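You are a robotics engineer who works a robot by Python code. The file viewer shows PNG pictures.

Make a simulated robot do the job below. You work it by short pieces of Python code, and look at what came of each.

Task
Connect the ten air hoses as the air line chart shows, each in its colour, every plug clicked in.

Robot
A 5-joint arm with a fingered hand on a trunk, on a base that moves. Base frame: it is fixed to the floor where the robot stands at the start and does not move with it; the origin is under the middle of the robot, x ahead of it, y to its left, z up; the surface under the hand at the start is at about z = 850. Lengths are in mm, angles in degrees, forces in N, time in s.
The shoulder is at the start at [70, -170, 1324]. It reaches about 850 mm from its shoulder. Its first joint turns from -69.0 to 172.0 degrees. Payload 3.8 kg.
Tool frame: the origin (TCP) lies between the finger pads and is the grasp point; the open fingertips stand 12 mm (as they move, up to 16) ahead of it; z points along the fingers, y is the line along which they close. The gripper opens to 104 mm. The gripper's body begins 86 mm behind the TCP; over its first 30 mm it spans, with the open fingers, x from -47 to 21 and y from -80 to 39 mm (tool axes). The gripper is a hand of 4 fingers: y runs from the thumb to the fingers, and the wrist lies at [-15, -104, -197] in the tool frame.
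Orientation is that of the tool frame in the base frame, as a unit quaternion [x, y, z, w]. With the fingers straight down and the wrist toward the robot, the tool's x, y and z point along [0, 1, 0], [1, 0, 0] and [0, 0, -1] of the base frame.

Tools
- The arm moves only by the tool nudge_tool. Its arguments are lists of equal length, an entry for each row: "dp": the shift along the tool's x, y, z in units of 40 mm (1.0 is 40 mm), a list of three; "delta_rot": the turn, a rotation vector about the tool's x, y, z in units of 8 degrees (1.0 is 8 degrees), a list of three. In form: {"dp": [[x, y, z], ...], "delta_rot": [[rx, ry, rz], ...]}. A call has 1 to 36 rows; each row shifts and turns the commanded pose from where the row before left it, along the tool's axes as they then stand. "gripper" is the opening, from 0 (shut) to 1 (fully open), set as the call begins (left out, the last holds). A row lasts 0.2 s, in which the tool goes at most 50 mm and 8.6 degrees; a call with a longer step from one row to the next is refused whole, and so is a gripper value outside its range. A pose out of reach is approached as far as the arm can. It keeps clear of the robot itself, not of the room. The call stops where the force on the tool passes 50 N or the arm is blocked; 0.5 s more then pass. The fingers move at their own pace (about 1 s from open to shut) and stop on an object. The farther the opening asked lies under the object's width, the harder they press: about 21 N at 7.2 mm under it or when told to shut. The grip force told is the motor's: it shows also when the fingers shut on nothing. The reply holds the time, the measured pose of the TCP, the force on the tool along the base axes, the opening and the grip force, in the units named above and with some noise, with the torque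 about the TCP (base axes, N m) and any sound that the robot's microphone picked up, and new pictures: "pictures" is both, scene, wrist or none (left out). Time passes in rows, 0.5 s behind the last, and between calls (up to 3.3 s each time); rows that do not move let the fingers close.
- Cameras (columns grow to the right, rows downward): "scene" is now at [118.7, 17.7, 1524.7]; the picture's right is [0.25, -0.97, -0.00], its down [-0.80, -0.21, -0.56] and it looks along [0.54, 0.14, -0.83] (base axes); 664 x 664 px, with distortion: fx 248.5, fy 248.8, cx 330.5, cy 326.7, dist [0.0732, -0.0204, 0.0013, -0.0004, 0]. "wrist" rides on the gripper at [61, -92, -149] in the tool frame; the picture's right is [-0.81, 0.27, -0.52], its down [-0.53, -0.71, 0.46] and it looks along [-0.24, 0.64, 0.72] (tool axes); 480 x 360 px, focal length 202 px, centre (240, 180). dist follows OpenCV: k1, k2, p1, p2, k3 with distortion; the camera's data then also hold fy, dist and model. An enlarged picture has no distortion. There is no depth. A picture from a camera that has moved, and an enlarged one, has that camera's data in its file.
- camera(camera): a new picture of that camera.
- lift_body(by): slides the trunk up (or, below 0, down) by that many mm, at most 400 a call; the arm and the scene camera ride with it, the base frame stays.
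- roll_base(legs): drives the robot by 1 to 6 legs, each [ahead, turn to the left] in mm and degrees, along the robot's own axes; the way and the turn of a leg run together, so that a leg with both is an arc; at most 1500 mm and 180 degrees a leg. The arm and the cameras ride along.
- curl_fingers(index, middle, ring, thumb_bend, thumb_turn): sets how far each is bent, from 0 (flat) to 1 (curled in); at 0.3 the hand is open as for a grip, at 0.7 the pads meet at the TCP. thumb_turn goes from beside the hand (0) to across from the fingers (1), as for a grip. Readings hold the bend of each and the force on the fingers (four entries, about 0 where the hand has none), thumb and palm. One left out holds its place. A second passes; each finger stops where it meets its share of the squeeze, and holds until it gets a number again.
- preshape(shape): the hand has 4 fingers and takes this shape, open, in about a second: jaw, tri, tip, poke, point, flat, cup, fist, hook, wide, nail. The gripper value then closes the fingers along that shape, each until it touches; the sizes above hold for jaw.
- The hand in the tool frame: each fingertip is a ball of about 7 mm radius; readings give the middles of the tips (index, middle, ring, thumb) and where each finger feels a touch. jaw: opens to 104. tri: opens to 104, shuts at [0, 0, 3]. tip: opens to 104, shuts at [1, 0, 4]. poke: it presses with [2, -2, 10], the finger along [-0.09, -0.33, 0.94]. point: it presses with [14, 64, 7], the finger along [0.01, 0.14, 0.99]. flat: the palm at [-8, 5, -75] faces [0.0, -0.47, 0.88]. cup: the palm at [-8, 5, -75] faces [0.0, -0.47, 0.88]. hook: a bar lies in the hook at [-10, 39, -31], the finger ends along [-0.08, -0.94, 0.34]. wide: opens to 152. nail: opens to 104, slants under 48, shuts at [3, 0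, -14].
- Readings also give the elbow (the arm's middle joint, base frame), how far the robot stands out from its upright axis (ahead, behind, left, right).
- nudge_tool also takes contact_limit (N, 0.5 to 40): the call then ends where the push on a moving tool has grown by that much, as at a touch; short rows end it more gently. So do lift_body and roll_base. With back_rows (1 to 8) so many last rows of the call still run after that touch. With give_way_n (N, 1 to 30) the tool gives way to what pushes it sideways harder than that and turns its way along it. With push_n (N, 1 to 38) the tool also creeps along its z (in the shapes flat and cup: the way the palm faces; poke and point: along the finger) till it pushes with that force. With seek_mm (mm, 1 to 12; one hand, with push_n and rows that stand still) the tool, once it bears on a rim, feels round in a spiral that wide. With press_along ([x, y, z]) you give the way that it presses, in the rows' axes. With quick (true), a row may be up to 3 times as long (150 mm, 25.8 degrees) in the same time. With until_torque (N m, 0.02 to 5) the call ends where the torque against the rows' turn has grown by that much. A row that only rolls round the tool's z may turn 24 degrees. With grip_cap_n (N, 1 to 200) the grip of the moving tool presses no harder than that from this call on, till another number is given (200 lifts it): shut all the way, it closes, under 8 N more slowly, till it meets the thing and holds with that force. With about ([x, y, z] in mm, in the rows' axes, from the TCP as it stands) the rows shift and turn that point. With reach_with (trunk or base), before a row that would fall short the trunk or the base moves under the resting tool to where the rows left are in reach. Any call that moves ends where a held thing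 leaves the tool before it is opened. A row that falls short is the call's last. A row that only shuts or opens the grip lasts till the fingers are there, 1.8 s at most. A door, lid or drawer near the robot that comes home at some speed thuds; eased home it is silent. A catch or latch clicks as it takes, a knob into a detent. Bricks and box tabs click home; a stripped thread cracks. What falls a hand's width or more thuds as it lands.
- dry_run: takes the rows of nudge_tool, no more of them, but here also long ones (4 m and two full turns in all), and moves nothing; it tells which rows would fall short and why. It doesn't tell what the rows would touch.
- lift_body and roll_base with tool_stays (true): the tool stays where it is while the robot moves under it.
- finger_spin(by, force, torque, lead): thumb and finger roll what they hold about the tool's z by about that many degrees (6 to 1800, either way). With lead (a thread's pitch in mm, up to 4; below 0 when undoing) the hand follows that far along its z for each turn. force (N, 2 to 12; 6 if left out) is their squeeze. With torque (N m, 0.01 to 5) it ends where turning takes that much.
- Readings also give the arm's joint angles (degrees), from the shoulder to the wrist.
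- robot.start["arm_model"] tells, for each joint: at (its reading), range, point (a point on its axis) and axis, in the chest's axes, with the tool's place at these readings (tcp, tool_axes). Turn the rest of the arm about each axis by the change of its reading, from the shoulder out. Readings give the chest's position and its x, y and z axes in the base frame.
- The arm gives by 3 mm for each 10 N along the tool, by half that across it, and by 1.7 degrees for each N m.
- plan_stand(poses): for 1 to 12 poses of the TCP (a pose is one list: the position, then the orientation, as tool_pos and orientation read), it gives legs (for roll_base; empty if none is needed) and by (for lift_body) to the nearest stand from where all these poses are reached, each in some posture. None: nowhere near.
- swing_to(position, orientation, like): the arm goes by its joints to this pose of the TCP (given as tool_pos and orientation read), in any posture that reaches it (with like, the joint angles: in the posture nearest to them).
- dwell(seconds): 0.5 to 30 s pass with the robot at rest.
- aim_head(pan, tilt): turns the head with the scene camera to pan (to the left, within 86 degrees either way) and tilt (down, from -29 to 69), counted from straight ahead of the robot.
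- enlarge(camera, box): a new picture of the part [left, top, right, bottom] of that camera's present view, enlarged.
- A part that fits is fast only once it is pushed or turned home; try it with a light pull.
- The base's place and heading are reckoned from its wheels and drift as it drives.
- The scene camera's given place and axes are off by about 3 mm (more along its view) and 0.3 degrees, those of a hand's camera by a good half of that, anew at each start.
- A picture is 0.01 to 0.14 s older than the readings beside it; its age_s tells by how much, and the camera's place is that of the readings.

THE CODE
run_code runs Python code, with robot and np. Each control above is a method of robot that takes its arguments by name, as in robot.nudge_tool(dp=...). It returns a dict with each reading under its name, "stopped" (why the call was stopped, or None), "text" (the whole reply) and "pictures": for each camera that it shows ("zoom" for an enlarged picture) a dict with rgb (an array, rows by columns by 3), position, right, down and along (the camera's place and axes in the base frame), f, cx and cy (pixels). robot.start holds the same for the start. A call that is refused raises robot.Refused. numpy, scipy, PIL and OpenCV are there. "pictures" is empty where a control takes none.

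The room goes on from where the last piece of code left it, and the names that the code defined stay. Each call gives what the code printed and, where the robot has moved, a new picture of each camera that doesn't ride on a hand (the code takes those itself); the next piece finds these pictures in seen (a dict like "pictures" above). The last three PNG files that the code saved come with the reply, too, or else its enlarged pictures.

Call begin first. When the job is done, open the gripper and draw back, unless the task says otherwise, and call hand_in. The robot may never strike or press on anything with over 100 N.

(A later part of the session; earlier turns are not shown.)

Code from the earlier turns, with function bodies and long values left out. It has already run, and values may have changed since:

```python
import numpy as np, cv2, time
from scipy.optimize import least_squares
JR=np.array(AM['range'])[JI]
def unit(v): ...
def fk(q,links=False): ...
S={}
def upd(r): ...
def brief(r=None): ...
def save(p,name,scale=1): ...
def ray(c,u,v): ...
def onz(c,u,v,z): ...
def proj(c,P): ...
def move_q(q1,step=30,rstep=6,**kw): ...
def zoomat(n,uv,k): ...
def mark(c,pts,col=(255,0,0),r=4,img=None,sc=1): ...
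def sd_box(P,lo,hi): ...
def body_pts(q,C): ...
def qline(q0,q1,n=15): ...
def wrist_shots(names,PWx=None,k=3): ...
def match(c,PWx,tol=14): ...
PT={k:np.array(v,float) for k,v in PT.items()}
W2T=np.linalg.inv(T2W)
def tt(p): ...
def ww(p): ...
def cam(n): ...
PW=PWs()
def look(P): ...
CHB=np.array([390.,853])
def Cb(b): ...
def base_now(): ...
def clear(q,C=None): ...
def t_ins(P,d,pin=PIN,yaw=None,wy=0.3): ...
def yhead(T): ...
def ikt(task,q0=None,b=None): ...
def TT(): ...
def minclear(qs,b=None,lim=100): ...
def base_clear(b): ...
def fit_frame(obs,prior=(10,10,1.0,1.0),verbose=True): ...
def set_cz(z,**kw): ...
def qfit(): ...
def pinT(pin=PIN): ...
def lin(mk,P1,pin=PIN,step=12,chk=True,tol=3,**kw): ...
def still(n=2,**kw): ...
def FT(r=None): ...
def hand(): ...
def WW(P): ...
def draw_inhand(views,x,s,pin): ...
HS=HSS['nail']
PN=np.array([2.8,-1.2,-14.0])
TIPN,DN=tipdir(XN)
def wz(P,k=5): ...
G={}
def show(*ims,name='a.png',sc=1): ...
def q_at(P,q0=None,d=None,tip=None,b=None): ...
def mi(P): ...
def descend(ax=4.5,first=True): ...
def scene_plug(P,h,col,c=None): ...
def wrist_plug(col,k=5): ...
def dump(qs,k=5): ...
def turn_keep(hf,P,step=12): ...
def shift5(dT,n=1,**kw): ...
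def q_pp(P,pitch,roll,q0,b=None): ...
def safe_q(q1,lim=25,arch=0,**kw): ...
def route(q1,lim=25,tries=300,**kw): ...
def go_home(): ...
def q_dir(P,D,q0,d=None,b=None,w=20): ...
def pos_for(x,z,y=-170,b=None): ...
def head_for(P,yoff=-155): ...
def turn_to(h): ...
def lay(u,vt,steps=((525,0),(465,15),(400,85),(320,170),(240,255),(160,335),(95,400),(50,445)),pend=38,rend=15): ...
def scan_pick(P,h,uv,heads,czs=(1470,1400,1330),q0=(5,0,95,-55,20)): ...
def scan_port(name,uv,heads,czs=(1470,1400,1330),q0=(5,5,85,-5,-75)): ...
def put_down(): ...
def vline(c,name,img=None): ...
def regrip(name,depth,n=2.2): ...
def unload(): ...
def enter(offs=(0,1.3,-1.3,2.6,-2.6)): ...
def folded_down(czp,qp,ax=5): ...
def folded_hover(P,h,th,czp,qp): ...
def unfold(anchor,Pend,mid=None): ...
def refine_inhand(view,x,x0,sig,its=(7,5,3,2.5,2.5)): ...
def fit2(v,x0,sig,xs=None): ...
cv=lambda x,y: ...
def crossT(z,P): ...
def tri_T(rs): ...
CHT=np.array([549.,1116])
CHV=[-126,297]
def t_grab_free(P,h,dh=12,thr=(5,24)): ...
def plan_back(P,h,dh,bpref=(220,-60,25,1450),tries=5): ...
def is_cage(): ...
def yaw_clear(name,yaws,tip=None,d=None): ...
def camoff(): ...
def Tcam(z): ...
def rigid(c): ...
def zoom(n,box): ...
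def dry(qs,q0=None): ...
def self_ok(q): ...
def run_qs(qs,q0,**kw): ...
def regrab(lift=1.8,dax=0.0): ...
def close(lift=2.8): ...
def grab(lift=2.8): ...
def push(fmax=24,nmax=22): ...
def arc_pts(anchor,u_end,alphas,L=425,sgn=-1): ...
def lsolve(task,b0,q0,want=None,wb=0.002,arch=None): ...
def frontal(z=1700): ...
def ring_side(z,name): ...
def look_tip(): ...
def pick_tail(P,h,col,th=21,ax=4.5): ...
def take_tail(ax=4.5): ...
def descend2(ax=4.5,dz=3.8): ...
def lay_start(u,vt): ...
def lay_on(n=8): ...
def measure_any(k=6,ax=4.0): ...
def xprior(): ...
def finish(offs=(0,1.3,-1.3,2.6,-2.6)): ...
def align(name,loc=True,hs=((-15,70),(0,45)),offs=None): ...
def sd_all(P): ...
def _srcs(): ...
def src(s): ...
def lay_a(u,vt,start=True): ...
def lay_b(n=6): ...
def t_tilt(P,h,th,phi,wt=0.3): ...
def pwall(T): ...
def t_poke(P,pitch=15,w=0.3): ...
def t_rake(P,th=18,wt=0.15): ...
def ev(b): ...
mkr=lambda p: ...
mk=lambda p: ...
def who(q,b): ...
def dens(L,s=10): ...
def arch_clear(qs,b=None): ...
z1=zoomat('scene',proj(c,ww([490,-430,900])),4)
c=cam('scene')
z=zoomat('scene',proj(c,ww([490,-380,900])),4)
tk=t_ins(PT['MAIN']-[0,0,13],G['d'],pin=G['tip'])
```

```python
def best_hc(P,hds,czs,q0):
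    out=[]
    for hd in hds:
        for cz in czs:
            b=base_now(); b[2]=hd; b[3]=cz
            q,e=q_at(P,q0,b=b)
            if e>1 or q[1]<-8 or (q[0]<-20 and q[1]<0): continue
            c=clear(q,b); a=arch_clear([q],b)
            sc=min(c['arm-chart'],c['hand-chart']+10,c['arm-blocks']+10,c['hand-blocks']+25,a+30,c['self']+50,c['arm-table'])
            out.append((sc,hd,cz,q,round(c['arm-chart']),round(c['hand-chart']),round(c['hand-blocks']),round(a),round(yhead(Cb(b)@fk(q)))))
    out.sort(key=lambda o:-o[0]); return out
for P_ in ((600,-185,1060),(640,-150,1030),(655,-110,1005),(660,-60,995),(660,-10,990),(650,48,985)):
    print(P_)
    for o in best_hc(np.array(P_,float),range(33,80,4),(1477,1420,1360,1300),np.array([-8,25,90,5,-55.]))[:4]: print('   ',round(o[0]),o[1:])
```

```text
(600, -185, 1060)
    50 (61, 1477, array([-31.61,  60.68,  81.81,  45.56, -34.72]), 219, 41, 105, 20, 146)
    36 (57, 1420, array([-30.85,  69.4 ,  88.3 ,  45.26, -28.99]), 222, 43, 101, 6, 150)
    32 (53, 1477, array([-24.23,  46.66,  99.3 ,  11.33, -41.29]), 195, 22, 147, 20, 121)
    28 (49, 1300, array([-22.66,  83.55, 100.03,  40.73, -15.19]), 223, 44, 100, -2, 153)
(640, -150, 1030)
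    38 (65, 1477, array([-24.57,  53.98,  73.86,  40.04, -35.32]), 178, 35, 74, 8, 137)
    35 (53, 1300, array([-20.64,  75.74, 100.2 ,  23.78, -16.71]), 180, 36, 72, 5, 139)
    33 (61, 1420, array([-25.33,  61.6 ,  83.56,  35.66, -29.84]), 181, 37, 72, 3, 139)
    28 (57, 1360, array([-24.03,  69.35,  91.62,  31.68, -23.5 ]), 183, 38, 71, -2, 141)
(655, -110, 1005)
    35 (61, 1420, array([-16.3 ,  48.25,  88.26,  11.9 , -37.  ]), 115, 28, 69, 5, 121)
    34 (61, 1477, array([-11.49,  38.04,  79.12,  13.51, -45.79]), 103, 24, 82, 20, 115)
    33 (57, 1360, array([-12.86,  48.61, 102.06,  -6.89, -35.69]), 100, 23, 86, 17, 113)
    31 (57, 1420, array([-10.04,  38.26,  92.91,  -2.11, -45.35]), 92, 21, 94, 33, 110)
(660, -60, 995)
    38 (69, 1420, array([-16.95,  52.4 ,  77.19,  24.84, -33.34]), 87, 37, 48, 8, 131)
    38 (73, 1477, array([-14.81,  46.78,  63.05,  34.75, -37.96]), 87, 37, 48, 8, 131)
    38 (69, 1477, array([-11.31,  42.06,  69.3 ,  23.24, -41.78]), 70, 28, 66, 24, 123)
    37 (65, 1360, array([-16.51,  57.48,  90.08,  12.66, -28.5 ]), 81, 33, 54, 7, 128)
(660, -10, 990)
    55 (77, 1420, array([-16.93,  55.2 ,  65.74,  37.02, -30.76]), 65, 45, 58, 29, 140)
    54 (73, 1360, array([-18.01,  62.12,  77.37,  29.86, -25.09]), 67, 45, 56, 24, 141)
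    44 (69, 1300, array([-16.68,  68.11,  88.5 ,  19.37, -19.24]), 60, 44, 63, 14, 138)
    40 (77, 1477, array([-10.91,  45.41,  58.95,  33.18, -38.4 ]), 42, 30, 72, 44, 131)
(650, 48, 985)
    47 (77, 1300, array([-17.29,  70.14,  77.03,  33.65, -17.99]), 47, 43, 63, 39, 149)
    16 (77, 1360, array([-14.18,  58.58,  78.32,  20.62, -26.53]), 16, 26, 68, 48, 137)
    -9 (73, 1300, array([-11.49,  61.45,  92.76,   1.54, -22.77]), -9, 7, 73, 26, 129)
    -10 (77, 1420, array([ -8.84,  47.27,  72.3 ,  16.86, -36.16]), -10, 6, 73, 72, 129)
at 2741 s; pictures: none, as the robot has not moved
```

```python
open('/workdir/runs/start0/lib55.py','w').write('''
def pinq(q,b,pin=None):
    T=Cb(b)@fk(q); return T[:3,:3]@(PN if pin is None else pin)+T[:3,3]
def blend(states,pts=None,dh=4.0,show_=True,tail=None):
    """states: list of (heading,cz,q); returns steps (hd,cz,q), the pinch point going straight between states"""
    b0=base_now(); cur=(b0[2],b0[3],qfit()); out=[]
    for s in states:
        B=lambda h,c:np.r_[b0[:2],h,c]
        P0=pinq(cur[2],B(*cur[:2])); P1=pinq(s[2],B(*s[:2]))
        n=int(max(abs(s[0]-cur[0])/dh,abs(s[1]-cur[1])/35,np.abs(s[2]-cur[2]).max()/22,np.linalg.norm(P1-P0)/60))+1
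        for i in range(1,n+1):
            f=i/n; h=cur[0]+(s[0]-cur[0])*f; c=cur[1]+(s[1]-cur[1])*f; ql=cur[2]+(s[2]-cur[2])*f; P=P0+(P1-P0)*f
            lo=JR[:,0]+[2,2,16,3,3]; hi=JR[:,1]-3
            r=least_squares(lambda x:np.r_[pinq(x,B(h,c))-P,0.3*(x-ql)*[1,1,1,2,3]],np.clip(ql,lo+.1,hi-.1),bounds=(lo,hi)); out.append((h,c,r.x))
        cur=s
    prev=(b0[2],b0[3],qfit())
    for h,c,q in out:
        bm=np.r_[b0[:2],prev[0],prev[1]]; bn=np.r_[b0[:2],h,c]
        m=minclear(qline(prev[2],q,4),bm,lim=45); m2=minclear([q],bn,lim=45); T=Cb(bn)@fk(q)
        if show_: print('%.0f %.0f'%(h,c),q.round(0),'P',pinq(q,bn).round(0),'d',(T[:3,:3]@G['d']).round(1),'mid',pinq(q,bm).round(0),m,round(arch_clear([q],bm)),'|',m2,round(arch_clear([q],bn)),'' if tail is None else 'L %.0f'%np.linalg.norm(pinq(q,bn,PN-22*DN)-tail))
        prev=(h,c,q)
    return out
def run_blend(steps,lim=12,**kw):
    for h,c,q in steps:
        m=minclear(qline(S['q'],q,4))
        if any(v<lim for k,v in m.items() if k!='self'): raise RuntimeError('not clear %s'%m)
        p0=S['p'].copy(); want=(S['C']@fk(q))[:3,3]-(S['C']@fk(qfit()))[:3,3]
        r=move_q(q,step=22,rstep=5,**kw)
        if r['stopped']: brief(); raise RuntimeError('arm stopped')
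        if np.linalg.norm(S['p']-p0-want)>12: brief(); raise RuntimeError('fell short')
        b=base_now(); bn=b.copy(); bn[2:]=h,c; m=minclear([S['q']],bn)
        if any(v<lim for k,v in m.items() if k!='self'): raise RuntimeError('turn not clear %s'%m)
        if abs(h-b[2])>0.7:
            r=upd(robot.roll_base(legs=[[0,float(h-b[2])]]))
            if r['stopped']: brief(); raise RuntimeError('base stopped')
        if abs(c-b[3])>4: set_cz(c)
def st_at(P,hd,cz,q0):
    b=base_now(); b[2:]=hd,cz; q,e=q_at(np.array(P,float),np.array(q0,float),b=b)
    if e>1.5: print('ik err',e,P)
    return (hd,cz,q)
''')
exec(open('/workdir/runs/start0/lib55.py').read())
TAIL=np.array([485,-372,857.])
s1=st_at((590,-215,1075),49,1477,(-22,40,105,0,-48))
s2=st_at((655,-130,1020),59,1450,(-16,45,88,12,-40))
print(s1,s2)
steps=blend([s1,s2],tail=TAIL)
```

```text
(49, 1477, array([-25.95,  47.93, 104.3 ,   9.01, -40.96])) (59, 1450, array([-15.63,  44.87,  87.58,  11.08, -40.01]))
35 1477 [-20.  28. 134. -27.  58.] P [ 499. -220. 1226.] d [-0.5  0.8  0.4] mid [ 504. -243. 1226.] {} 174 | {} 184 L 385
38 1477 [-21.  37. 130. -20.  38.] P [ 517. -219. 1202.] d [-0.6  0.8 -0.1] mid [ 521. -243. 1202.] {} 143 | {} 157 L 375
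41 1477 [-22.  43. 124. -13.  18.] P [ 534. -218. 1178.] d [-0.7  0.6 -0.5] mid [ 539. -243. 1178.] {} 113 | {} 128 L 366
44 1477 [-24.  47. 118.  -5.  -2.] P [ 552. -218. 1154.] d [-0.5  0.4 -0.8] mid [ 557. -243. 1154.] {} 91 | {} 105 L 355
46 1477 [-25.  48. 112.   2. -21.] P [ 569. -217. 1130.] d [-0.3  0.2 -0.9] mid [ 574. -244. 1130.] {} 74 | {} 77 L 343
49 1477 [-26.  48. 104.   9. -41.] P [ 587. -217. 1106.] d [ 0.  0. -1.] mid [ 592. -244. 1106.] {} 30 | {} 27 L 329
52 1468 [-22.  46.  99.  10. -41.] P [ 608. -188. 1088.] d [-0.  0. -1.] mid [ 616. -223. 1097.] {} 6 | {'hand-chart': 27} 14 L 336
56 1459 [-19.  45.  94.  10. -40.] P [ 630. -160. 1070.] d [-0.  0. -1.] mid [ 639. -196. 1079.] {'hand-chart': 27} -3 | {'hand-chart': 23} 13 L 348
59 1450 [-16.  45.  88.  11. -40.] P [ 652. -131. 1051.] d [-0. -0. -1.] mid [ 662. -169. 1060.] {'hand-chart': 23} -3 | {'hand-chart': 21} 11 L 364
at 2741 s; pictures: none, as the robot has not moved
```

```python
run_blend(steps[:6]); hand(); print(is_cage(),FT())
c=look(ww([560,-200,950])); z=zoomat('scene',proj(c,ww([540,-270,980])),3); show(z['rgb'],cam('wrist')['rgb'])
```

```text
w 5.5 ff 11.2 fF [11.2, 0.0, 0.1, 0.0, 11.2, 0.1] tips [3.6, 8.8, -13.5] [1.7, -13.0, -14.6]
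True [0.31 0.96 0.5 ]
at 2758 s; pictures: scene, a.png
```

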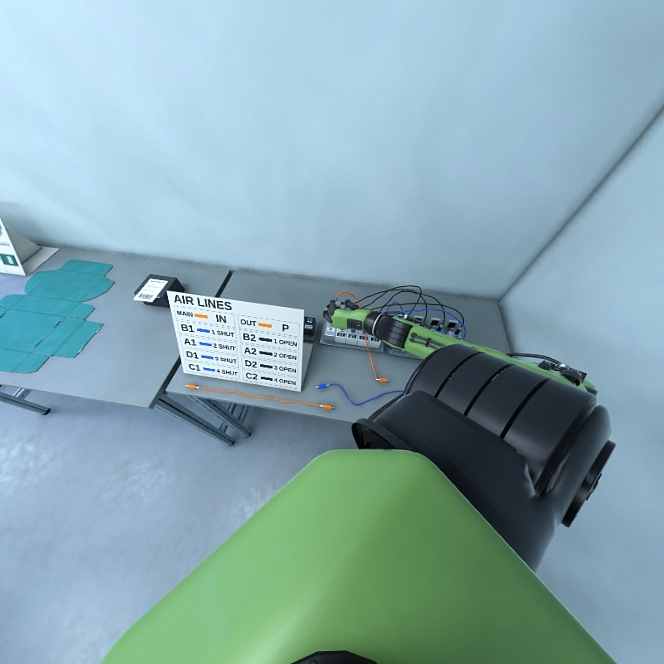

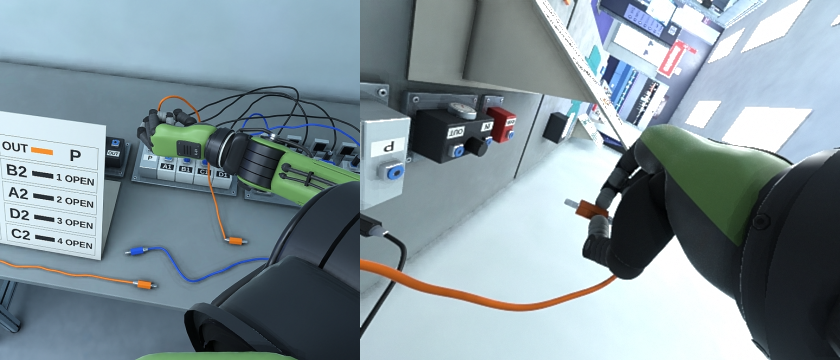

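```python
run_blend(steps[6:]); hand()
s3=st_at((662,-65,992),68,1430,(-16,50,78,22,-35))
s4=st_at((660,-10,985),74,1375,(-17,58,74,30,-27))
s5=st_at((650,48,975),77,1298,(-17,68,77,33,-19))
steps=blend([s3,s4,s5],dh=3,tail=TAIL)
show(cam('wrist')['rgb'])
```

```text
w 5.6 ff 11.2 fF [10.8, 0.0, 0.0, 0.1, 11.4, 0.1] tips [3.6, 8.8, -13.5] [1.5, -13.0, -15.1]
61 1447 [-16.  46.  85.  14. -39.] P [ 654. -116. 1045.] d [ 0. -0. -1.] mid [ 662. -141. 1050.] {'hand-chart': 21} 3 | {'hand-chart': 25} 10 L 372
63 1441 [-16.  47.  82.  17. -38.] P [ 655. -100. 1037.] d [ 0. -0. -1.] mid [ 664. -125. 1043.] {'hand-chart': 25} 1 | {'hand-chart': 29} 9 L 380
66 1436 [-16.  48.  80.  19. -37.] P [ 657.  -83. 1030.] d [ 0. -0. -1.] mid [ 666. -109. 1036.] {'hand-chart': 29} -1 | {'hand-chart': 33} 8 L 389
68 1430 [-15.  49.  77.  22. -36.] P [ 659.  -67. 1023.] d [-0. -0. -1.] mid [ 669.  -93. 1029.] {'hand-chart': 33} -2 | {'hand-chart': 36} 8 L 399
70 1412 [-16.  53.  76.  25. -33.] P [ 658.  -49. 1021.] d [ 0.  0. -1.] mid [ 668.  -72. 1039.] {'hand-chart': 36} 8 | {'hand-chart': 41} 12 L 411
72 1393 [-17.  56.  76.  28. -30.] P [ 658.  -31. 1019.] d [ 0.  0. -1.] mid [ 668.  -53. 1037.] {'hand-chart': 41} 19 | {} 14 L 424
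74 1375 [-18.  60.  74.  31. -27.] P [ 657.  -13. 1016.] d [ 0.  0. -1.] mid [ 668.  -35. 1035.] {} 19 | {} 23 L 438
75 1349 [-18.  63.  76.  32. -24.] P [ 654.    7. 1013.] d [-0.  0. -1.] mid [ 660.   -5. 1039.] {'hand-chart': 39} 32 | {} 25 L 452
76 1324 [-18.  66.  77.  32. -22.] P [ 651.   26. 1010.] d [-0.  0. -1.] mid [ 657.   15. 1035.] {'hand-chart': 39} 41 | {} 30 L 465
77 1298 [-17.  69.  77.  32. -19.] P [ 648.   45. 1006.] d [-0.  0. -1.] mid [ 654.   34. 1032.] {'hand-chart': 40} 45 | {} 32 L 480
at 2766 s; pictures: scene, a.png
```

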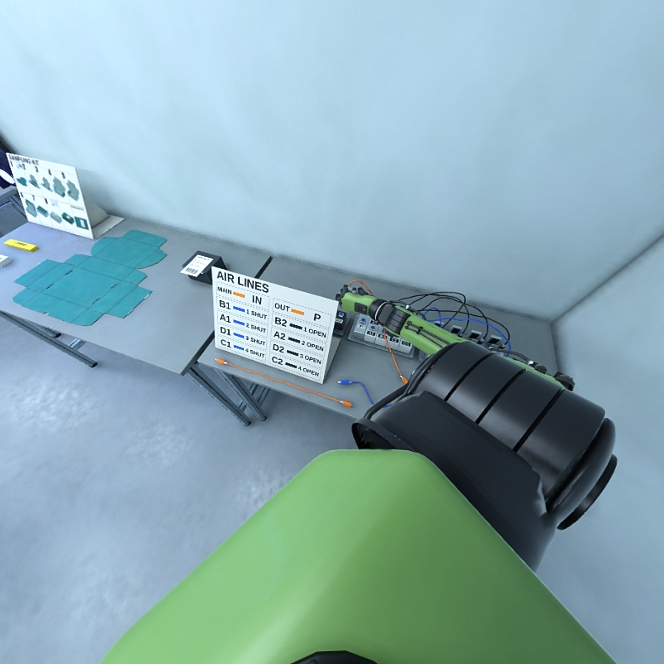

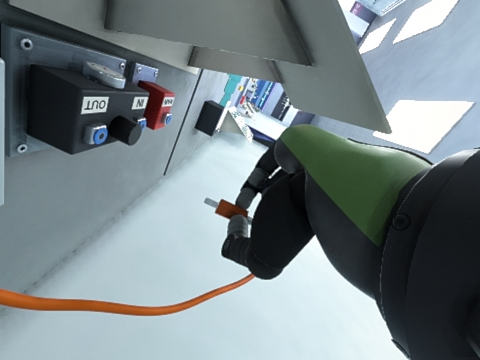

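```python
src('sd_chart sd_all')
run_blend(steps[:6]); hand()
c=look(ww([560,-200,950])); z=zoomat('scene',proj(c,ww([540,-230,900])),3); show(z['rgb'],cam('wrist')['rgb'])
```

```text
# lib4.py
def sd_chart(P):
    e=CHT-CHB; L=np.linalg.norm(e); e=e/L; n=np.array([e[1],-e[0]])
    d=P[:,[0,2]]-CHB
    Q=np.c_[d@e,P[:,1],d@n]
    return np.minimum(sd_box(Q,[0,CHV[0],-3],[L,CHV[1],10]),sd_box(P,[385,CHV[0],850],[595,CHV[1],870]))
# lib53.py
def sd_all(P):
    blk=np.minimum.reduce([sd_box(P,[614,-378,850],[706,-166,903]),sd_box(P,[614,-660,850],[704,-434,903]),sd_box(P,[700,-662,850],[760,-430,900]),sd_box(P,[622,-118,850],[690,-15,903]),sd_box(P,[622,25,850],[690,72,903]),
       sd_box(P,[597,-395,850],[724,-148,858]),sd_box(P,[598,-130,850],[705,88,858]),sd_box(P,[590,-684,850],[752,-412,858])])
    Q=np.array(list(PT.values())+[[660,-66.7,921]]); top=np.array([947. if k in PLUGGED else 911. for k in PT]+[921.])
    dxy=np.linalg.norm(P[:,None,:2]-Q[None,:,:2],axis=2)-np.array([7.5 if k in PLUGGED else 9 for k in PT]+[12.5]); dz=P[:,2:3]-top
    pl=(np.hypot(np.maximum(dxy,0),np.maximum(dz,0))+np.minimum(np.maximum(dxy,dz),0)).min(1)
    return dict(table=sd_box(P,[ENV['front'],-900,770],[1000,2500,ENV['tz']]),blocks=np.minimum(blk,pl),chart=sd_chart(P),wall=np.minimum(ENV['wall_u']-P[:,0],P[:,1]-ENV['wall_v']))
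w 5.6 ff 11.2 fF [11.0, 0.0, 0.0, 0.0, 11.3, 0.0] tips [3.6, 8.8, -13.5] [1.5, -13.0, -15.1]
at 2782 s; pictures: scene, a.png
```

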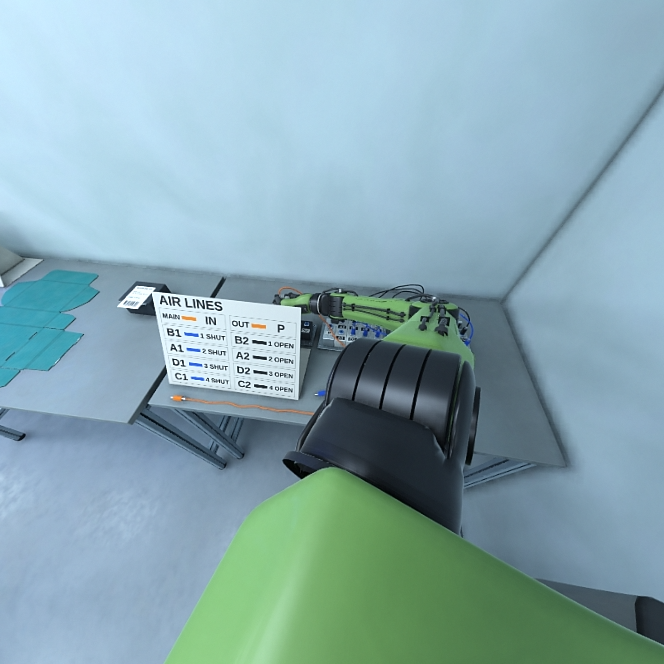

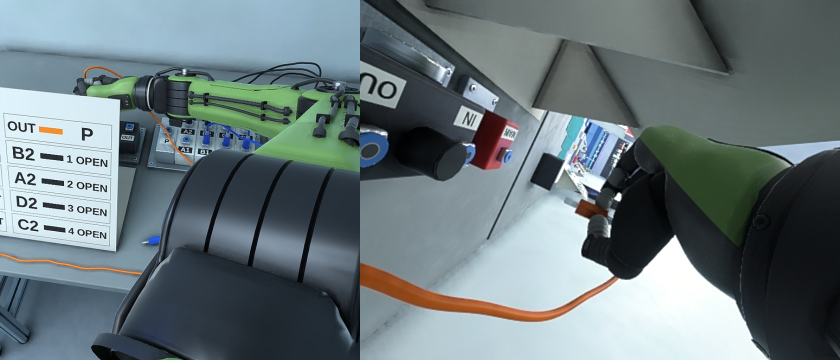

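```python
WA=cam('wrist'); ZB=zoom('wrist',[40,0,440,180]); 
from PIL import Image
Image.fromarray(WA['rgb']).resize((1200,900),Image.LANCZOS).save('a.png'); save(ZB,'b.png',2)
print(tt(WA['position']),pinT(PN),TT()[:3,:3].round(2),ZB['rgb'].shape)
```

```text
[ 624.15 -194.26  992.96] [ 656.17  -29.63 1021.47] [[-0.13 -0.72  0.68]
 [-0.14  0.69  0.71]
 [-0.98 -0.   -0.19]] (360, 480, 3)
at 2782 s; pictures: a.png, b.png
```

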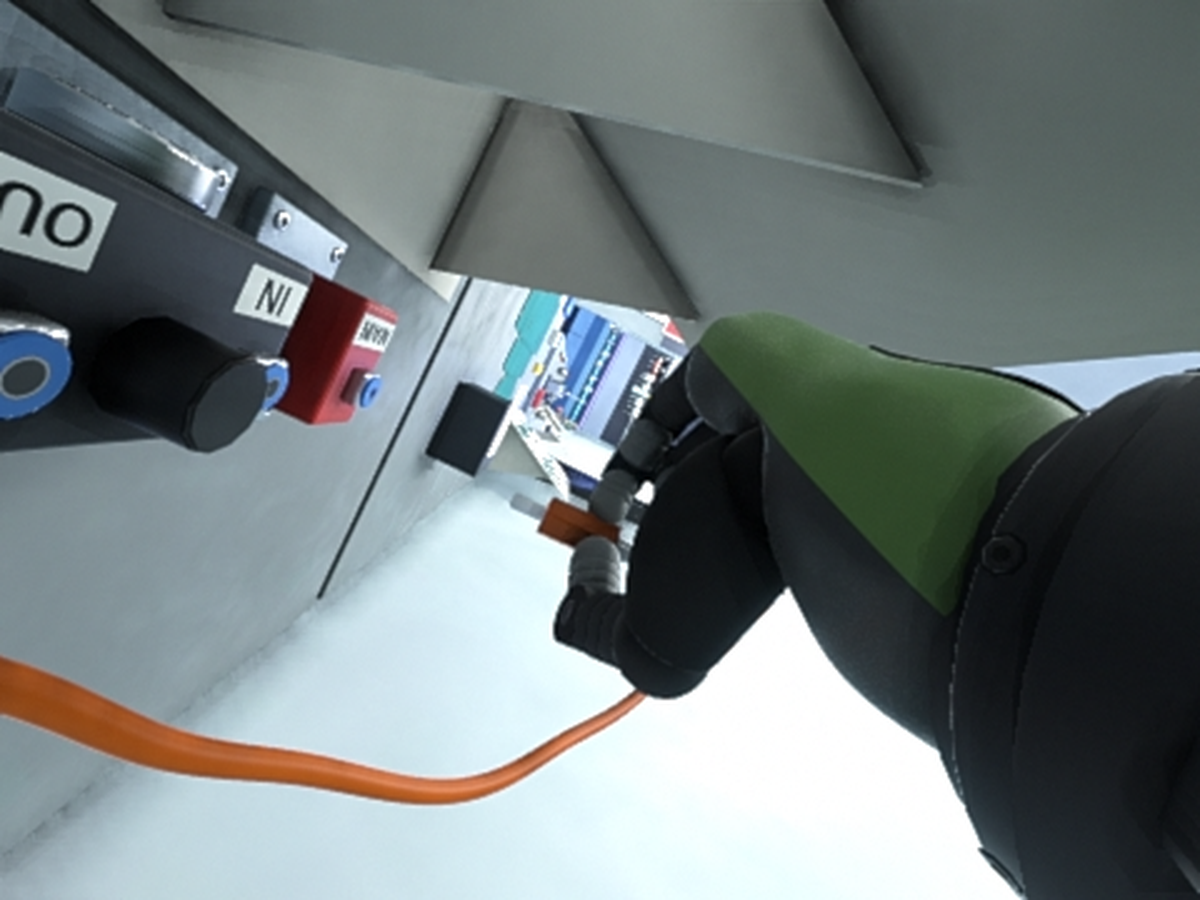

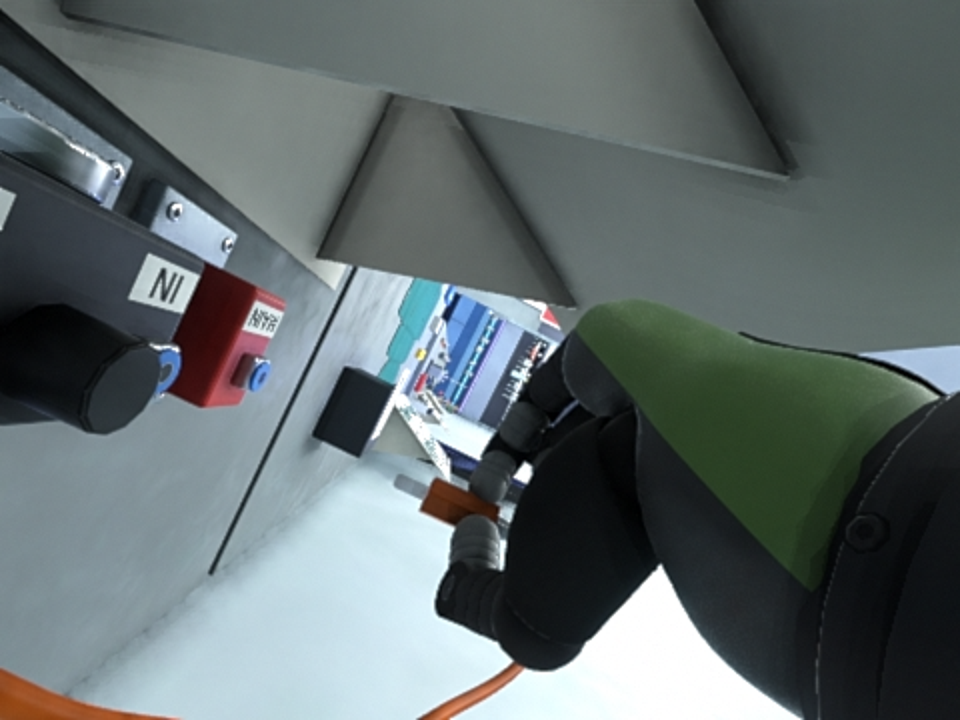

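```python
def rayT(c,u,v):
    o,d=ray(c,u,v); return tt(o),W2T[:3,:3]@d
GUS=[]
for bot,top in (((66,6),(368.8,73.2)),((172.5,107),(278.5,127))):
    Pb_=tt(onz(WA,bot[0],bot[1],854)); o,d=rayT(WA,*top); Pt_=o+d*(Pb_[1]-o[1])/d[1]
    # also by the board plane
    e=(CHT-CHB)/np.linalg.norm(CHT-CHB); n=np.array([e[1],-e[0]]); t=(4-(o[[0,2]]-CHB)@n)/(d[[0,2]]@n)
    print(Pb_,Pt_,o+t*d); GUS.append((Pb_,Pt_))
print(CHB,CHT,CHV)
```

```text
[580.43 -44.19 853.7 ] [ 519.38  -44.19 1058.16] [ 518.89  -43.49 1058.47]
[578.41 213.7  853.7 ] [ 517.49  213.7  1055.3 ] [ 517.11  215.14 1055.52]
[390. 853.] [ 549. 1116.] [-126, 297]
at 2782 s; pictures: none, as the robot has not moved
```

```python
open('/workdir/runs/start0/lib56.py','w').write('''
def sd_gus(P):
    A=np.array([581.,853]); B=np.array([519.,1059]); e=(B-A)/np.linalg.norm(B-A); n=np.array([e[1],-e[0]])
    e2=(CHT-CHB)/np.linalg.norm(CHT-CHB); n2=np.array([-e2[1],e2[0]])
    X=P[:,[0,2]]; dp=np.maximum.reduce([(X-A)@n,(X-CHB)@n2,853-X[:,1],X[:,1]-1059,np.zeros(len(P))])
    dv=np.maximum(np.minimum(np.abs(P[:,1]+42.5),np.abs(P[:,1]-215))-2,0)
    return np.hypot(dp,dv)
def sd_chart(P):
    e=CHT-CHB; L=np.linalg.norm(e); e=e/L; n=np.array([e[1],-e[0]])
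    d=P[:,[0,2]]-CHB
    Q=np.c_[d@e,P[:,1],d@n]
    return np.minimum.reduce([sd_box(Q,[0,CHV[0],-3],[L,CHV[1],10]),sd_box(P,[385,CHV[0],850],[595,CHV[1],857]),sd_gus(P)])
''')
exec(open('/workdir/runs/start0/lib56.py').read())
def near(q,b,lim=25):
    A,H,T=body_pts(q,Cb(b)); B=np.vstack([A,H]); s=sd_all(B[:,:3]); o=[]
    for k in ('chart','blocks'):
        d=s[k]-B[:,3]
        for i in np.argsort(d)[:3]:
            if d[i]<lim: o.append('%s:%s %s %.0f'%(k[0],('arm%d'%i if i<len(A) else HS[i-len(A),:3].astype(int).tolist()),B[i,:3].round(0).astype(int).tolist(),d[i]))
    return o
print(minclear([S['q']]))
for hd,cz in ((75,1270),(76,1270),(77,1298),(78,1298),(76,1250),(78,1270)):
    b=base_now(); b[2:]=hd,cz; print(hd,cz)
    for dz in (70,20,-13):
        q,e=q_at(PT['MAIN']+[0,0,dz],np.array([-11,58,86,7,-26.]),b=b)
        print('  ',dz,'yh %.0f'%yhead(Cb(b)@fk(q)),minclear([q],b,lim=40),round(arch_clear([q],b)),near(q,b,14))
```

```text
{'arm-blocks': 86, 'hand-blocks': 58, 'arm-chart': 70, 'hand-chart': 43}
75 1270
   70 yh 145 {} 27 []
   20 yh 134 {'hand-blocks': 16, 'arm-chart': 37, 'hand-chart': 38} 0 []
   -13 yh 129 {'hand-table': 33, 'arm-blocks': 39, 'hand-blocks': 7, 'arm-chart': 35, 'hand-chart': 22} 15 ['b:[63, -98, -157] [599, -125, 900] 7', 'b:[3, -14, -13] [666, 37, 929] 11', 'b:[3, 14, -13] [648, 59, 929] 12']
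76 1270
   70 yh 149 {} 31 []
   20 yh 138 {'hand-blocks': 16} -2 []
   -13 yh 132 {'hand-table': 33, 'arm-blocks': 35, 'hand-blocks': -1, 'hand-chart': 27} 6 ['b:[63, -98, -157] [610, -128, 900] -1', 'b:[3, -14, -13] [666, 37, 929] 11', 'b:[3, 14, -13] [648, 58, 929] 12']
77 1298
   70 yh 147 {} 35 []
   20 yh 137 {'hand-blocks': 16} 10 []
   -13 yh 132 {'hand-table': 33, 'arm-blocks': 36, 'hand-blocks': 0, 'arm-chart': 40, 'hand-chart': 26} 18 ['b:[63, -98, -157] [608, -127, 900] 0', 'b:[3, -14, -13] [666, 37, 929] 11', 'b:[3, 14, -13] [648, 58, 929] 12']
78 1298
   70 yh 150 {} 38 []
   20 yh 140 {'hand-blocks': 16} 11 []
   -13 yh 134 {'hand-table': 33, 'arm-blocks': 33, 'hand-blocks': -4, 'hand-chart': 29} 13 ['b:[63, -98, -157] [617, -130, 900] -4', 'b:[3, -14, -13] [667, 37, 929] 11', 'b:[3, 14, -13] [647, 57, 929] 12']
76 1250
   70 yh 152 {} 30 []
   20 yh 142 {'hand-blocks': 17} -8 []
   -13 yh 136 {'hand-table': 33, 'arm-blocks': 33, 'hand-blocks': -4, 'hand-chart': 31} -6 ['b:[63, -98, -157] [621, -131, 900] -4', 'b:[3, -14, -13] [667, 38, 929] 11', 'b:[3, 14, -13] [647, 57, 929] 12']
78 1270
   70 yh 155 {} 29 []
   20 yh 146 {'hand-blocks': 16} 3 []
   -13 yh 139 {'hand-table': 33, 'arm-blocks': 32, 'hand-blocks': -2, 'hand-chart': 35} -3 ['b:[63, -98, -157] [632, -133, 900] -2', 'b:[3, -14, -13] [668, 38, 929] 11', 'b:[3, 14, -13] [647, 56, 929] 12']
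at 2782 s; pictures: none, as the robot has not moved
```

```python
s4=st_at((660,5,982),74.5,1330,(-17,62,78,28,-23))
s5=st_at((652,48,972),74.5,1270,(-15,66,85,20,-20))
steps=blend([s4,s5],dh=3,tail=TAIL)
run_blend(steps); hand(); print(base_now(),minclear([S['q']]),FT())
c=look(ww([560,-200,950])); z=zoomat('scene',proj(c,ww([540,-130,950])),2.5); show(z['rgb'],cam('wrist')['rgb'])
```

```text
73 1361 [-18.  61.  76.  32. -26.] P [ 657.  -14. 1017.] d [-0.  0. -1.] mid [ 664.  -27. 1049.] {'hand-chart': 37} 27 | {} 19 L 437
74 1330 [-18.  66.  75.  35. -22.] P [ 658.    2. 1013.] d [ 0. -0. -1.] mid [ 665.  -11. 1045.] {'hand-chart': 41} 23 | {} 21 L 449
74 1300 [-18.  69.  80.  28. -19.] P [ 654.   24. 1008.] d [ 0. -0. -1.] mid [ 654.   24. 1038.] {'arm-chart': 45, 'hand-chart': 34} 49 | {} 25 L 464
74 1270 [-15.  70.  85.  21. -17.] P [ 650.   45. 1003.] d [-0.  0. -1.] mid [ 650.   45. 1033.] {'arm-chart': 26, 'hand-chart': 32} 44 | {'arm-chart': 39} 18 L 479
w 4.3 ff 11.2 fF [11.1, 0.0, 0.1, 0.0, 11.0, 0.0] tips [4.6, 7.3, -12.8] [2.0, -14.3, -13.7]
[  14.22 -333.59   74.54 1268.4 ] {'arm-blocks': 94, 'hand-blocks': 52, 'arm-chart': 38, 'hand-chart': 47} [-0.    0.98  0.8 ]
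at 2793 s; pictures: scene, a.png
```

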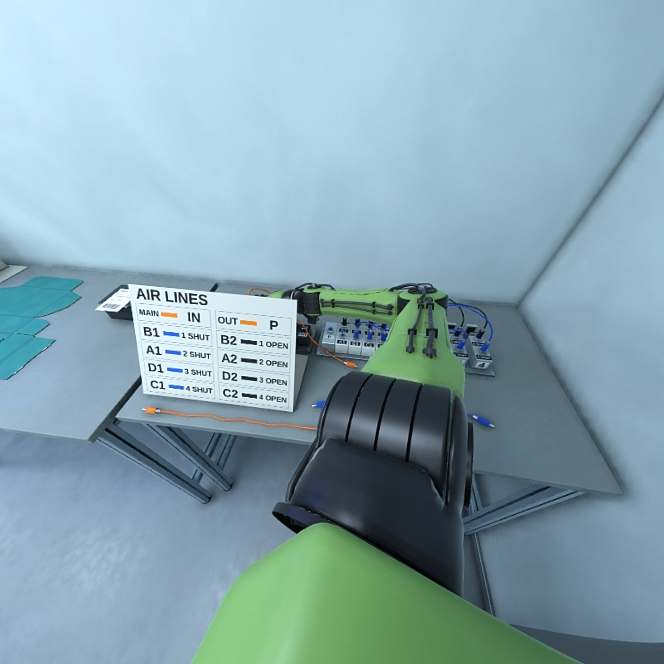

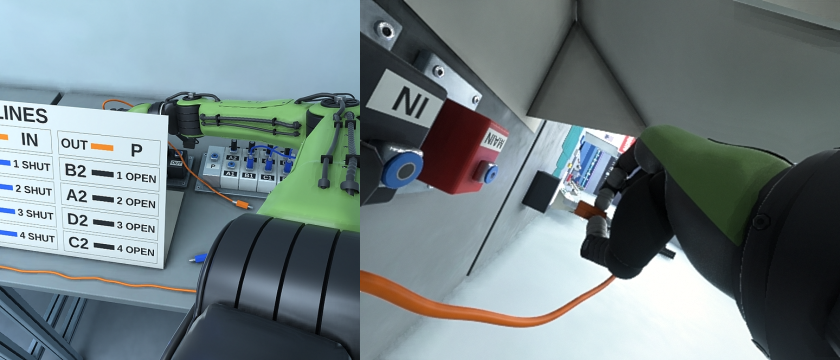

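```python
print(tt(onz(z,243*664/360,204*664/360,857)),is_cage(),S['r'].get('touch'))
im=align('MAIN',hs=((-8,62),(0,42)),offs=((0,0,62),(-18,0,52),(-8,0,70),(-18,0,35),(0,0,42)))
print(minclear([S['q']]))
show(im,cam('wrist')['rgb'])
```

```text
[ 572.26 -265.96  856.7 ] True [[4.2, 3.9, -9.2], None, None, [3.4, -8.7, -7.9]]
inhand [ 7.14 -0.39  4.97  9.77  0.12 -2.12] score 0.50 [0.5, 0.5, 0.5] cage True
inhand [ 7.03 -0.43  4.79  8.97 -0.26 -1.67] score 0.48 [0.48, 0.48, 0.48] cage True
frame: n 1 shift [-0.85 -3.   -0.05  0.05] rms 0.27
final clear {'hand-table': 27, 'arm-blocks': 30, 'hand-blocks': 1, 'hand-chart': 22} yh 131
side -1.5 depth 0.1 z 6.4 ring True sc 0.53 [ 7.06 -0.41  4.9   9.29 -0.06 -1.71] [ 0. -0. -1.]
{'arm-table': 98, 'hand-table': 48, 'arm-blocks': 47, 'hand-blocks': 0, 'arm-chart': 45, 'hand-chart': 34}
at 2804 s; pictures: scene, a.png
```

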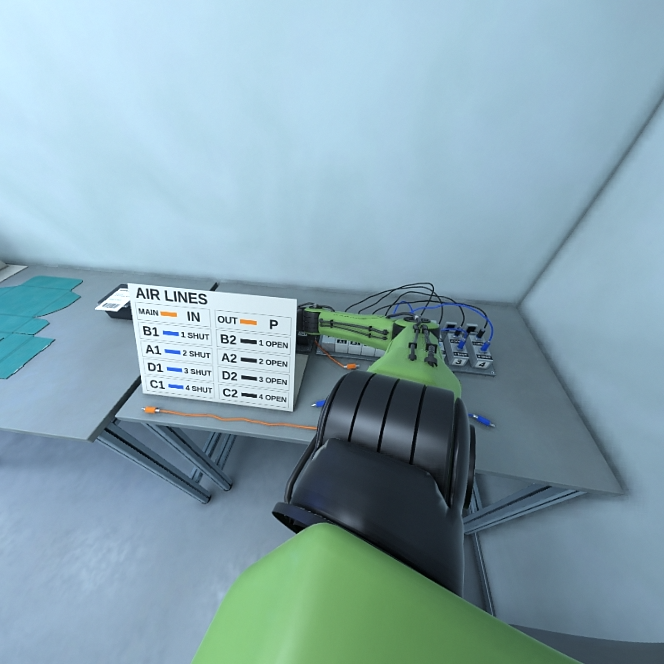

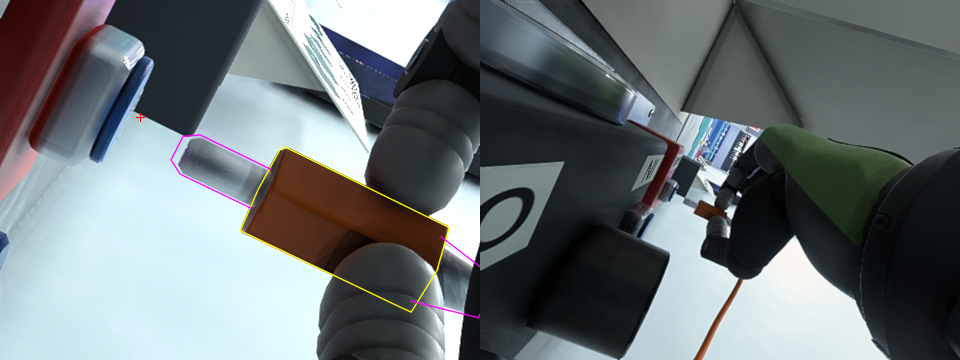

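```python
lin(mi,PT['MAIN']+[0,0,45],pin=G['tip'],step=8,chk=False)
set_cz(1286)
src('wrist_shots match fit_frame ring_side rings find_rings')
lin(mi,PT['MAIN']+[0,0,80],pin=G['tip'],step=10); print(minclear([S['q']]))
zs=wrist_shots(['MAIN','IN'],k=4)
ims=[]
for z in zs:
    im=z['rgb']
    for n in ('MAIN','IN'): im=mark(z,proj(z,PW[n]),img=im)
    ims.append(im); print(match(z,{n:PW[n] for n in ('MAIN','IN')},20))
show(*ims)
```

```text
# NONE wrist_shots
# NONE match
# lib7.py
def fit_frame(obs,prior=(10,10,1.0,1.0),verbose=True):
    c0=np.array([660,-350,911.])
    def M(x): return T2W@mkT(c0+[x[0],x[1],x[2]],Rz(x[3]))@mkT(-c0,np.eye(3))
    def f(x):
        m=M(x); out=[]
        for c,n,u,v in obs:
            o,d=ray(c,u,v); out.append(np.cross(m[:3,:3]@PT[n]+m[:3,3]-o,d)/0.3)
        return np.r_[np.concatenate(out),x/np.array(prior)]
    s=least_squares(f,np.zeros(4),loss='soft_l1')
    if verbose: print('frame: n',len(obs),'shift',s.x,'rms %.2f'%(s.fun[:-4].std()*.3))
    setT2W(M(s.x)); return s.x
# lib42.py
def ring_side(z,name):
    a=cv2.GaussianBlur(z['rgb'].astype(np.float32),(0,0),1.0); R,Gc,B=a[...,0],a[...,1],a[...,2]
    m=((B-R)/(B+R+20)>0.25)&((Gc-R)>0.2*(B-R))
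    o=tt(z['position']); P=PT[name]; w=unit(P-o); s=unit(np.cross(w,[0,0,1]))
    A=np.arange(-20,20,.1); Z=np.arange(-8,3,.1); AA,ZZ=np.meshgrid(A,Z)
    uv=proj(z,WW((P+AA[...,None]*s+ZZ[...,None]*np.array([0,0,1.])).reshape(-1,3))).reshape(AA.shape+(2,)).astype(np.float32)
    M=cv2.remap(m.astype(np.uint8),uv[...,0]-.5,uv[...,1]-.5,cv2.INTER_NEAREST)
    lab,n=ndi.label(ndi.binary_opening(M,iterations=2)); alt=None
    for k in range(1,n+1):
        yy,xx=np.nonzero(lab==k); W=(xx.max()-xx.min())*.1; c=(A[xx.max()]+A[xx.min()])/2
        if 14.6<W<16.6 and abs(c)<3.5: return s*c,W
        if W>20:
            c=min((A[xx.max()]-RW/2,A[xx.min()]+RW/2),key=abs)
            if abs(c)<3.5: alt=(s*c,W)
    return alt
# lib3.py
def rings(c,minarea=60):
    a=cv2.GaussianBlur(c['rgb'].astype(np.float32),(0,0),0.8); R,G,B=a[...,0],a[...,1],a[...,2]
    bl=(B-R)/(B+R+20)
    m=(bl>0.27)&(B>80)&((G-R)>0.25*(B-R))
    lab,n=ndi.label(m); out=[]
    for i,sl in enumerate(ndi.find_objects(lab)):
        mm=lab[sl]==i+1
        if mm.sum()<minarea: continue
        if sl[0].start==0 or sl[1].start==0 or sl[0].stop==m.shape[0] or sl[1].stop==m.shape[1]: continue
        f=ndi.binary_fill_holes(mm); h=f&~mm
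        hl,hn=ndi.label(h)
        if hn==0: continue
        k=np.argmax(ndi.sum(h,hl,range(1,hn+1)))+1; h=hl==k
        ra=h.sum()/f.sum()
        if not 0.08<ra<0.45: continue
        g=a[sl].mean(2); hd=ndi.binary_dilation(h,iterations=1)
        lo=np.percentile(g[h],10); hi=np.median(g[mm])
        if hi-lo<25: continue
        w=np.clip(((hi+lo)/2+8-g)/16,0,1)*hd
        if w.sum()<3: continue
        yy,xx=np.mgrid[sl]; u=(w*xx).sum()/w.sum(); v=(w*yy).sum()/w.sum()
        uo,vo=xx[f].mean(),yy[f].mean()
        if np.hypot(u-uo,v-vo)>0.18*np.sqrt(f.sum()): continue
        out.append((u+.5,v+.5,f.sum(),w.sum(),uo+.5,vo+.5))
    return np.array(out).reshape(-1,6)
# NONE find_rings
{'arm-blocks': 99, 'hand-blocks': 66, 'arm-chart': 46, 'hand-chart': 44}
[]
at 2807 s; pictures: scene, a.png
```

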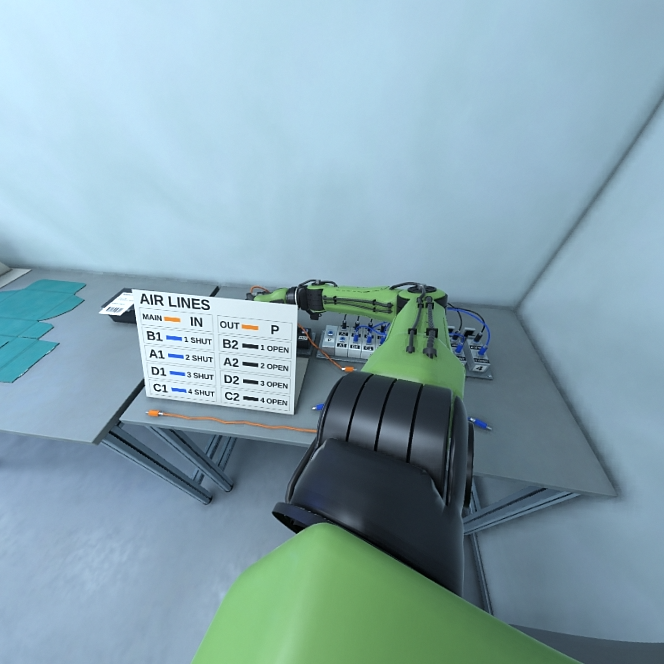

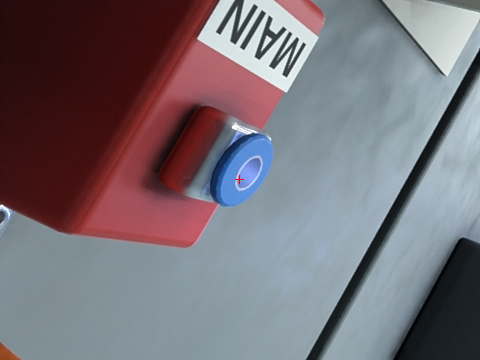

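```python
open('/workdir/runs/start0/lib57.py','w').write('''
def rect_ring(z,name,R=14,res=0.1):
    A=np.arange(-R,R,res); U,V=np.meshgrid(-A,-A,indexing='ij')
    P=PT[name]+np.stack([U,V,0*U],-1)
    uv=proj(z,WW(P.reshape(-1,3))).reshape(U.shape+(2,)).astype(np.float32)
    return cv2.remap(z['rgb'],uv[...,0]-.5,uv[...,1]-.5,cv2.INTER_CUBIC),A
def rim_find(z,name,R=14,res=0.1,rs=(3.2,3.4,3.6,3.8,4.0,4.2)):
    im,A=rect_ring(z,name,R,res); a=cv2.GaussianBlur(im.astype(np.float32),(0,0),1.5); g=a[...,0]/(a[...,2]+15)
    best=None
    for r in rs:
        n=int((r+2.2)/res); yy,xx=np.mgrid[-n:n+1,-n:n+1]*res; rr=np.hypot(xx,yy)
        k1=np.exp(-((rr-r+0.15)/0.25)**2); k2=np.exp(-((rr-r-1.0)/0.45)**2); K=k1/k1.sum()-k2/k2.sum()
        s=cv2.filter2D(g,-1,K.astype(np.float32)); m=int(7/res); c=len(A)//2; w=s[c-m:c+m,c-m:c+m]; i,j=np.unravel_index(w.argmax(),w.shape)
        if best is None or w[i,j]>best[0]: best=(w[i,j],r,i+c-m,j+c-m)
    s,r,i,j=best; P=PT[name]+[-A[i],-A[j],0]; im=im.copy(); cv2.circle(im,(int(j),int(i)),int(r/res),(255,0,0),1); cv2.circle(im,(int(j),int(i)),int(7.8/res),(255,255,0),1)
    uv=proj(z,ww(P)); return P,s,r,uv,im
def loc_rim(name,offs,others=(),apply=True,prior=(4,4,2,0.1)):
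    hd=unit(np.cross([0,0,-1],TT()[:3,1])); sdv=np.cross([0,0,1],hd); obs=[]; ims=[]
    for o in offs:
        lin(mi,PT[name]+hd*o[0]+sdv*o[1]+[0,0,o[2]],pin=G['tip'],step=10); still(2)
        for n in (name,)+tuple(others):
            c=cam('wrist'); uv=proj(c,PW[n])
            if not (12<uv[0]<468 and 12<uv[1]<348): continue
            z=wz(PT[n],6); P,s,r,uv,im=rim_find(z,n); print(o,n,(P-PT[n])[:2],'s %.2f r %.1f'%(s,r),'cam',(tt(z['position'])-PT[n]).round(0)); ims.append(im)
            z2=dict(z); z2['position']=(z['position']+z['raw_position'])/2
            if s>0.08: obs.append((z2,n,uv[0],uv[1]))
    G['obs']=obs
    if apply and obs: fit_frame(obs,prior=prior)
    return ims
''')
exec(open('/workdir/runs/start0/lib57.py').read())
ims=loc_rim('MAIN',((0,0,80),(-5,-20,100),(0,0,55),(-15,-25,60)),others=('IN',),apply=False)
show(*ims)
```

```text
(0, 0, 80) MAIN [-0.3 -1.3] s 0.26 r 3.6 cam [ -11. -171.   77.]
(0, 0, 80) IN [-0.4 -0.2] s 0.37 r 3.6 cam [-11. -91.  77.]
(-5, -20, 100) MAIN [-0.3 -0.8] s 0.29 r 3.6 cam [  21. -188.  100.]
(-5, -20, 100) IN [ 7.  -4.9] s 0.68 r 3.2 cam [  21. -108.  100.]
(0, 0, 55) MAIN [-1.3 -0.9] s 0.25 r 3.6 cam [ -28. -167.   54.]
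(0, 0, 55) IN [-1.5  0. ] s 0.40 r 3.6 cam [-28. -87.  54.]
(-15, -25, 60) MAIN [-1.  -1.9] s 0.21 r 3.6 cam [   8. -198.   57.]
(-15, -25, 60) IN [5.7 6.8] s 0.23 r 3.2 cam [   8. -118.   57.]
at 2813 s; pictures: scene
```

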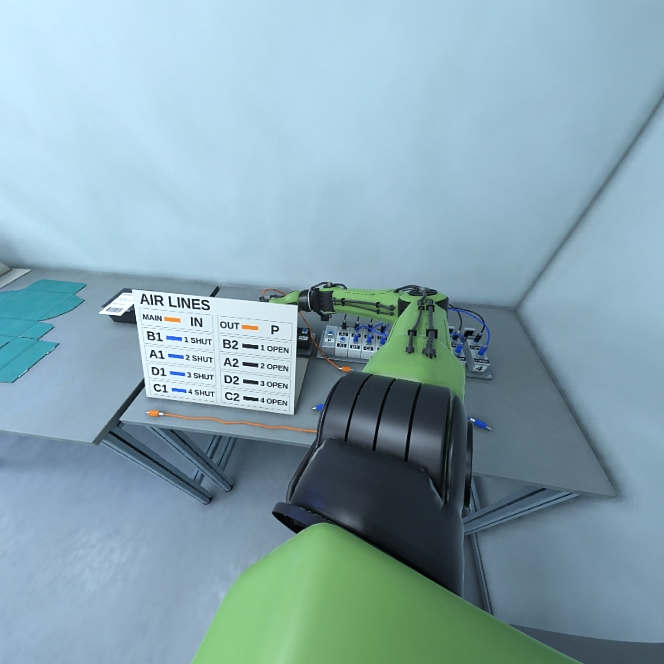

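```python
obs=[o for i,o in enumerate(G['obs']) if i not in (3,7)]
fit_frame(obs,prior=(4,4,2,0.1))
qf=q_at(PT['MAIN']-[0,0,14])[0]; print('final clear',minclear([qf],lim=40),'yh %.0f'%yhead(Cb(base_now())@fk(qf)),near(qf,base_now(),12))
lin(mi,PT['MAIN']+[0,0,35],pin=G['tip'],step=10); lin(mi,PT['MAIN']+[0,0,12],pin=G['tip'],step=6,contact_limit=4); still(3)
print(minclear([S['q']]))
def draw_ring(z,name,img=None):
    im=(z['rgb'] if img is None else img).copy(); a=np.radians(np.arange(0,361,10))
    for r in (7.8,3.6):
        uv=proj(z,WW(PT[name]+np.c_[r*np.cos(a),r*np.sin(a),0*a])); cv2.polylines(im,[np.round((uv-.5)*16).astype(np.int32)],False,(255,0,0),1,cv2.LINE_AA,4)
    return im
z=wz(PT['MAIN']+[0,0,6],8); print((tt(z['position'])-PT['MAIN']))
im=draw_ring(z,'MAIN',draw_inhand([(z,TT())],G['x'],1,PN)[0])
Image.fromarray(np.hstack([z['rgb'],im])).resize((1440,540),Image.LANCZOS).save('a.png')
Image.fromarray(np.hstack([ims[i] for i in (0,1,2,4,6)])).save('b.png')
```

```text
frame: n 6 shift [-0.18  1.3  -0.62 -0.  ] rms 0.36
final clear {'hand-table': 27, 'arm-blocks': 33, 'hand-blocks': 7, 'arm-chart': 36, 'hand-chart': 20} yh 129 ['b:[63, -98, -157] [599, -124, 894] 7', 'b:[3, -14, -13] [665, 36, 930] 11']
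{'hand-table': 54, 'arm-blocks': 54, 'hand-blocks': 7, 'arm-chart': 38, 'hand-chart': 32}
[ -50.53 -164.29   11.25]
at 2817 s; pictures: scene, a.png, b.png
```

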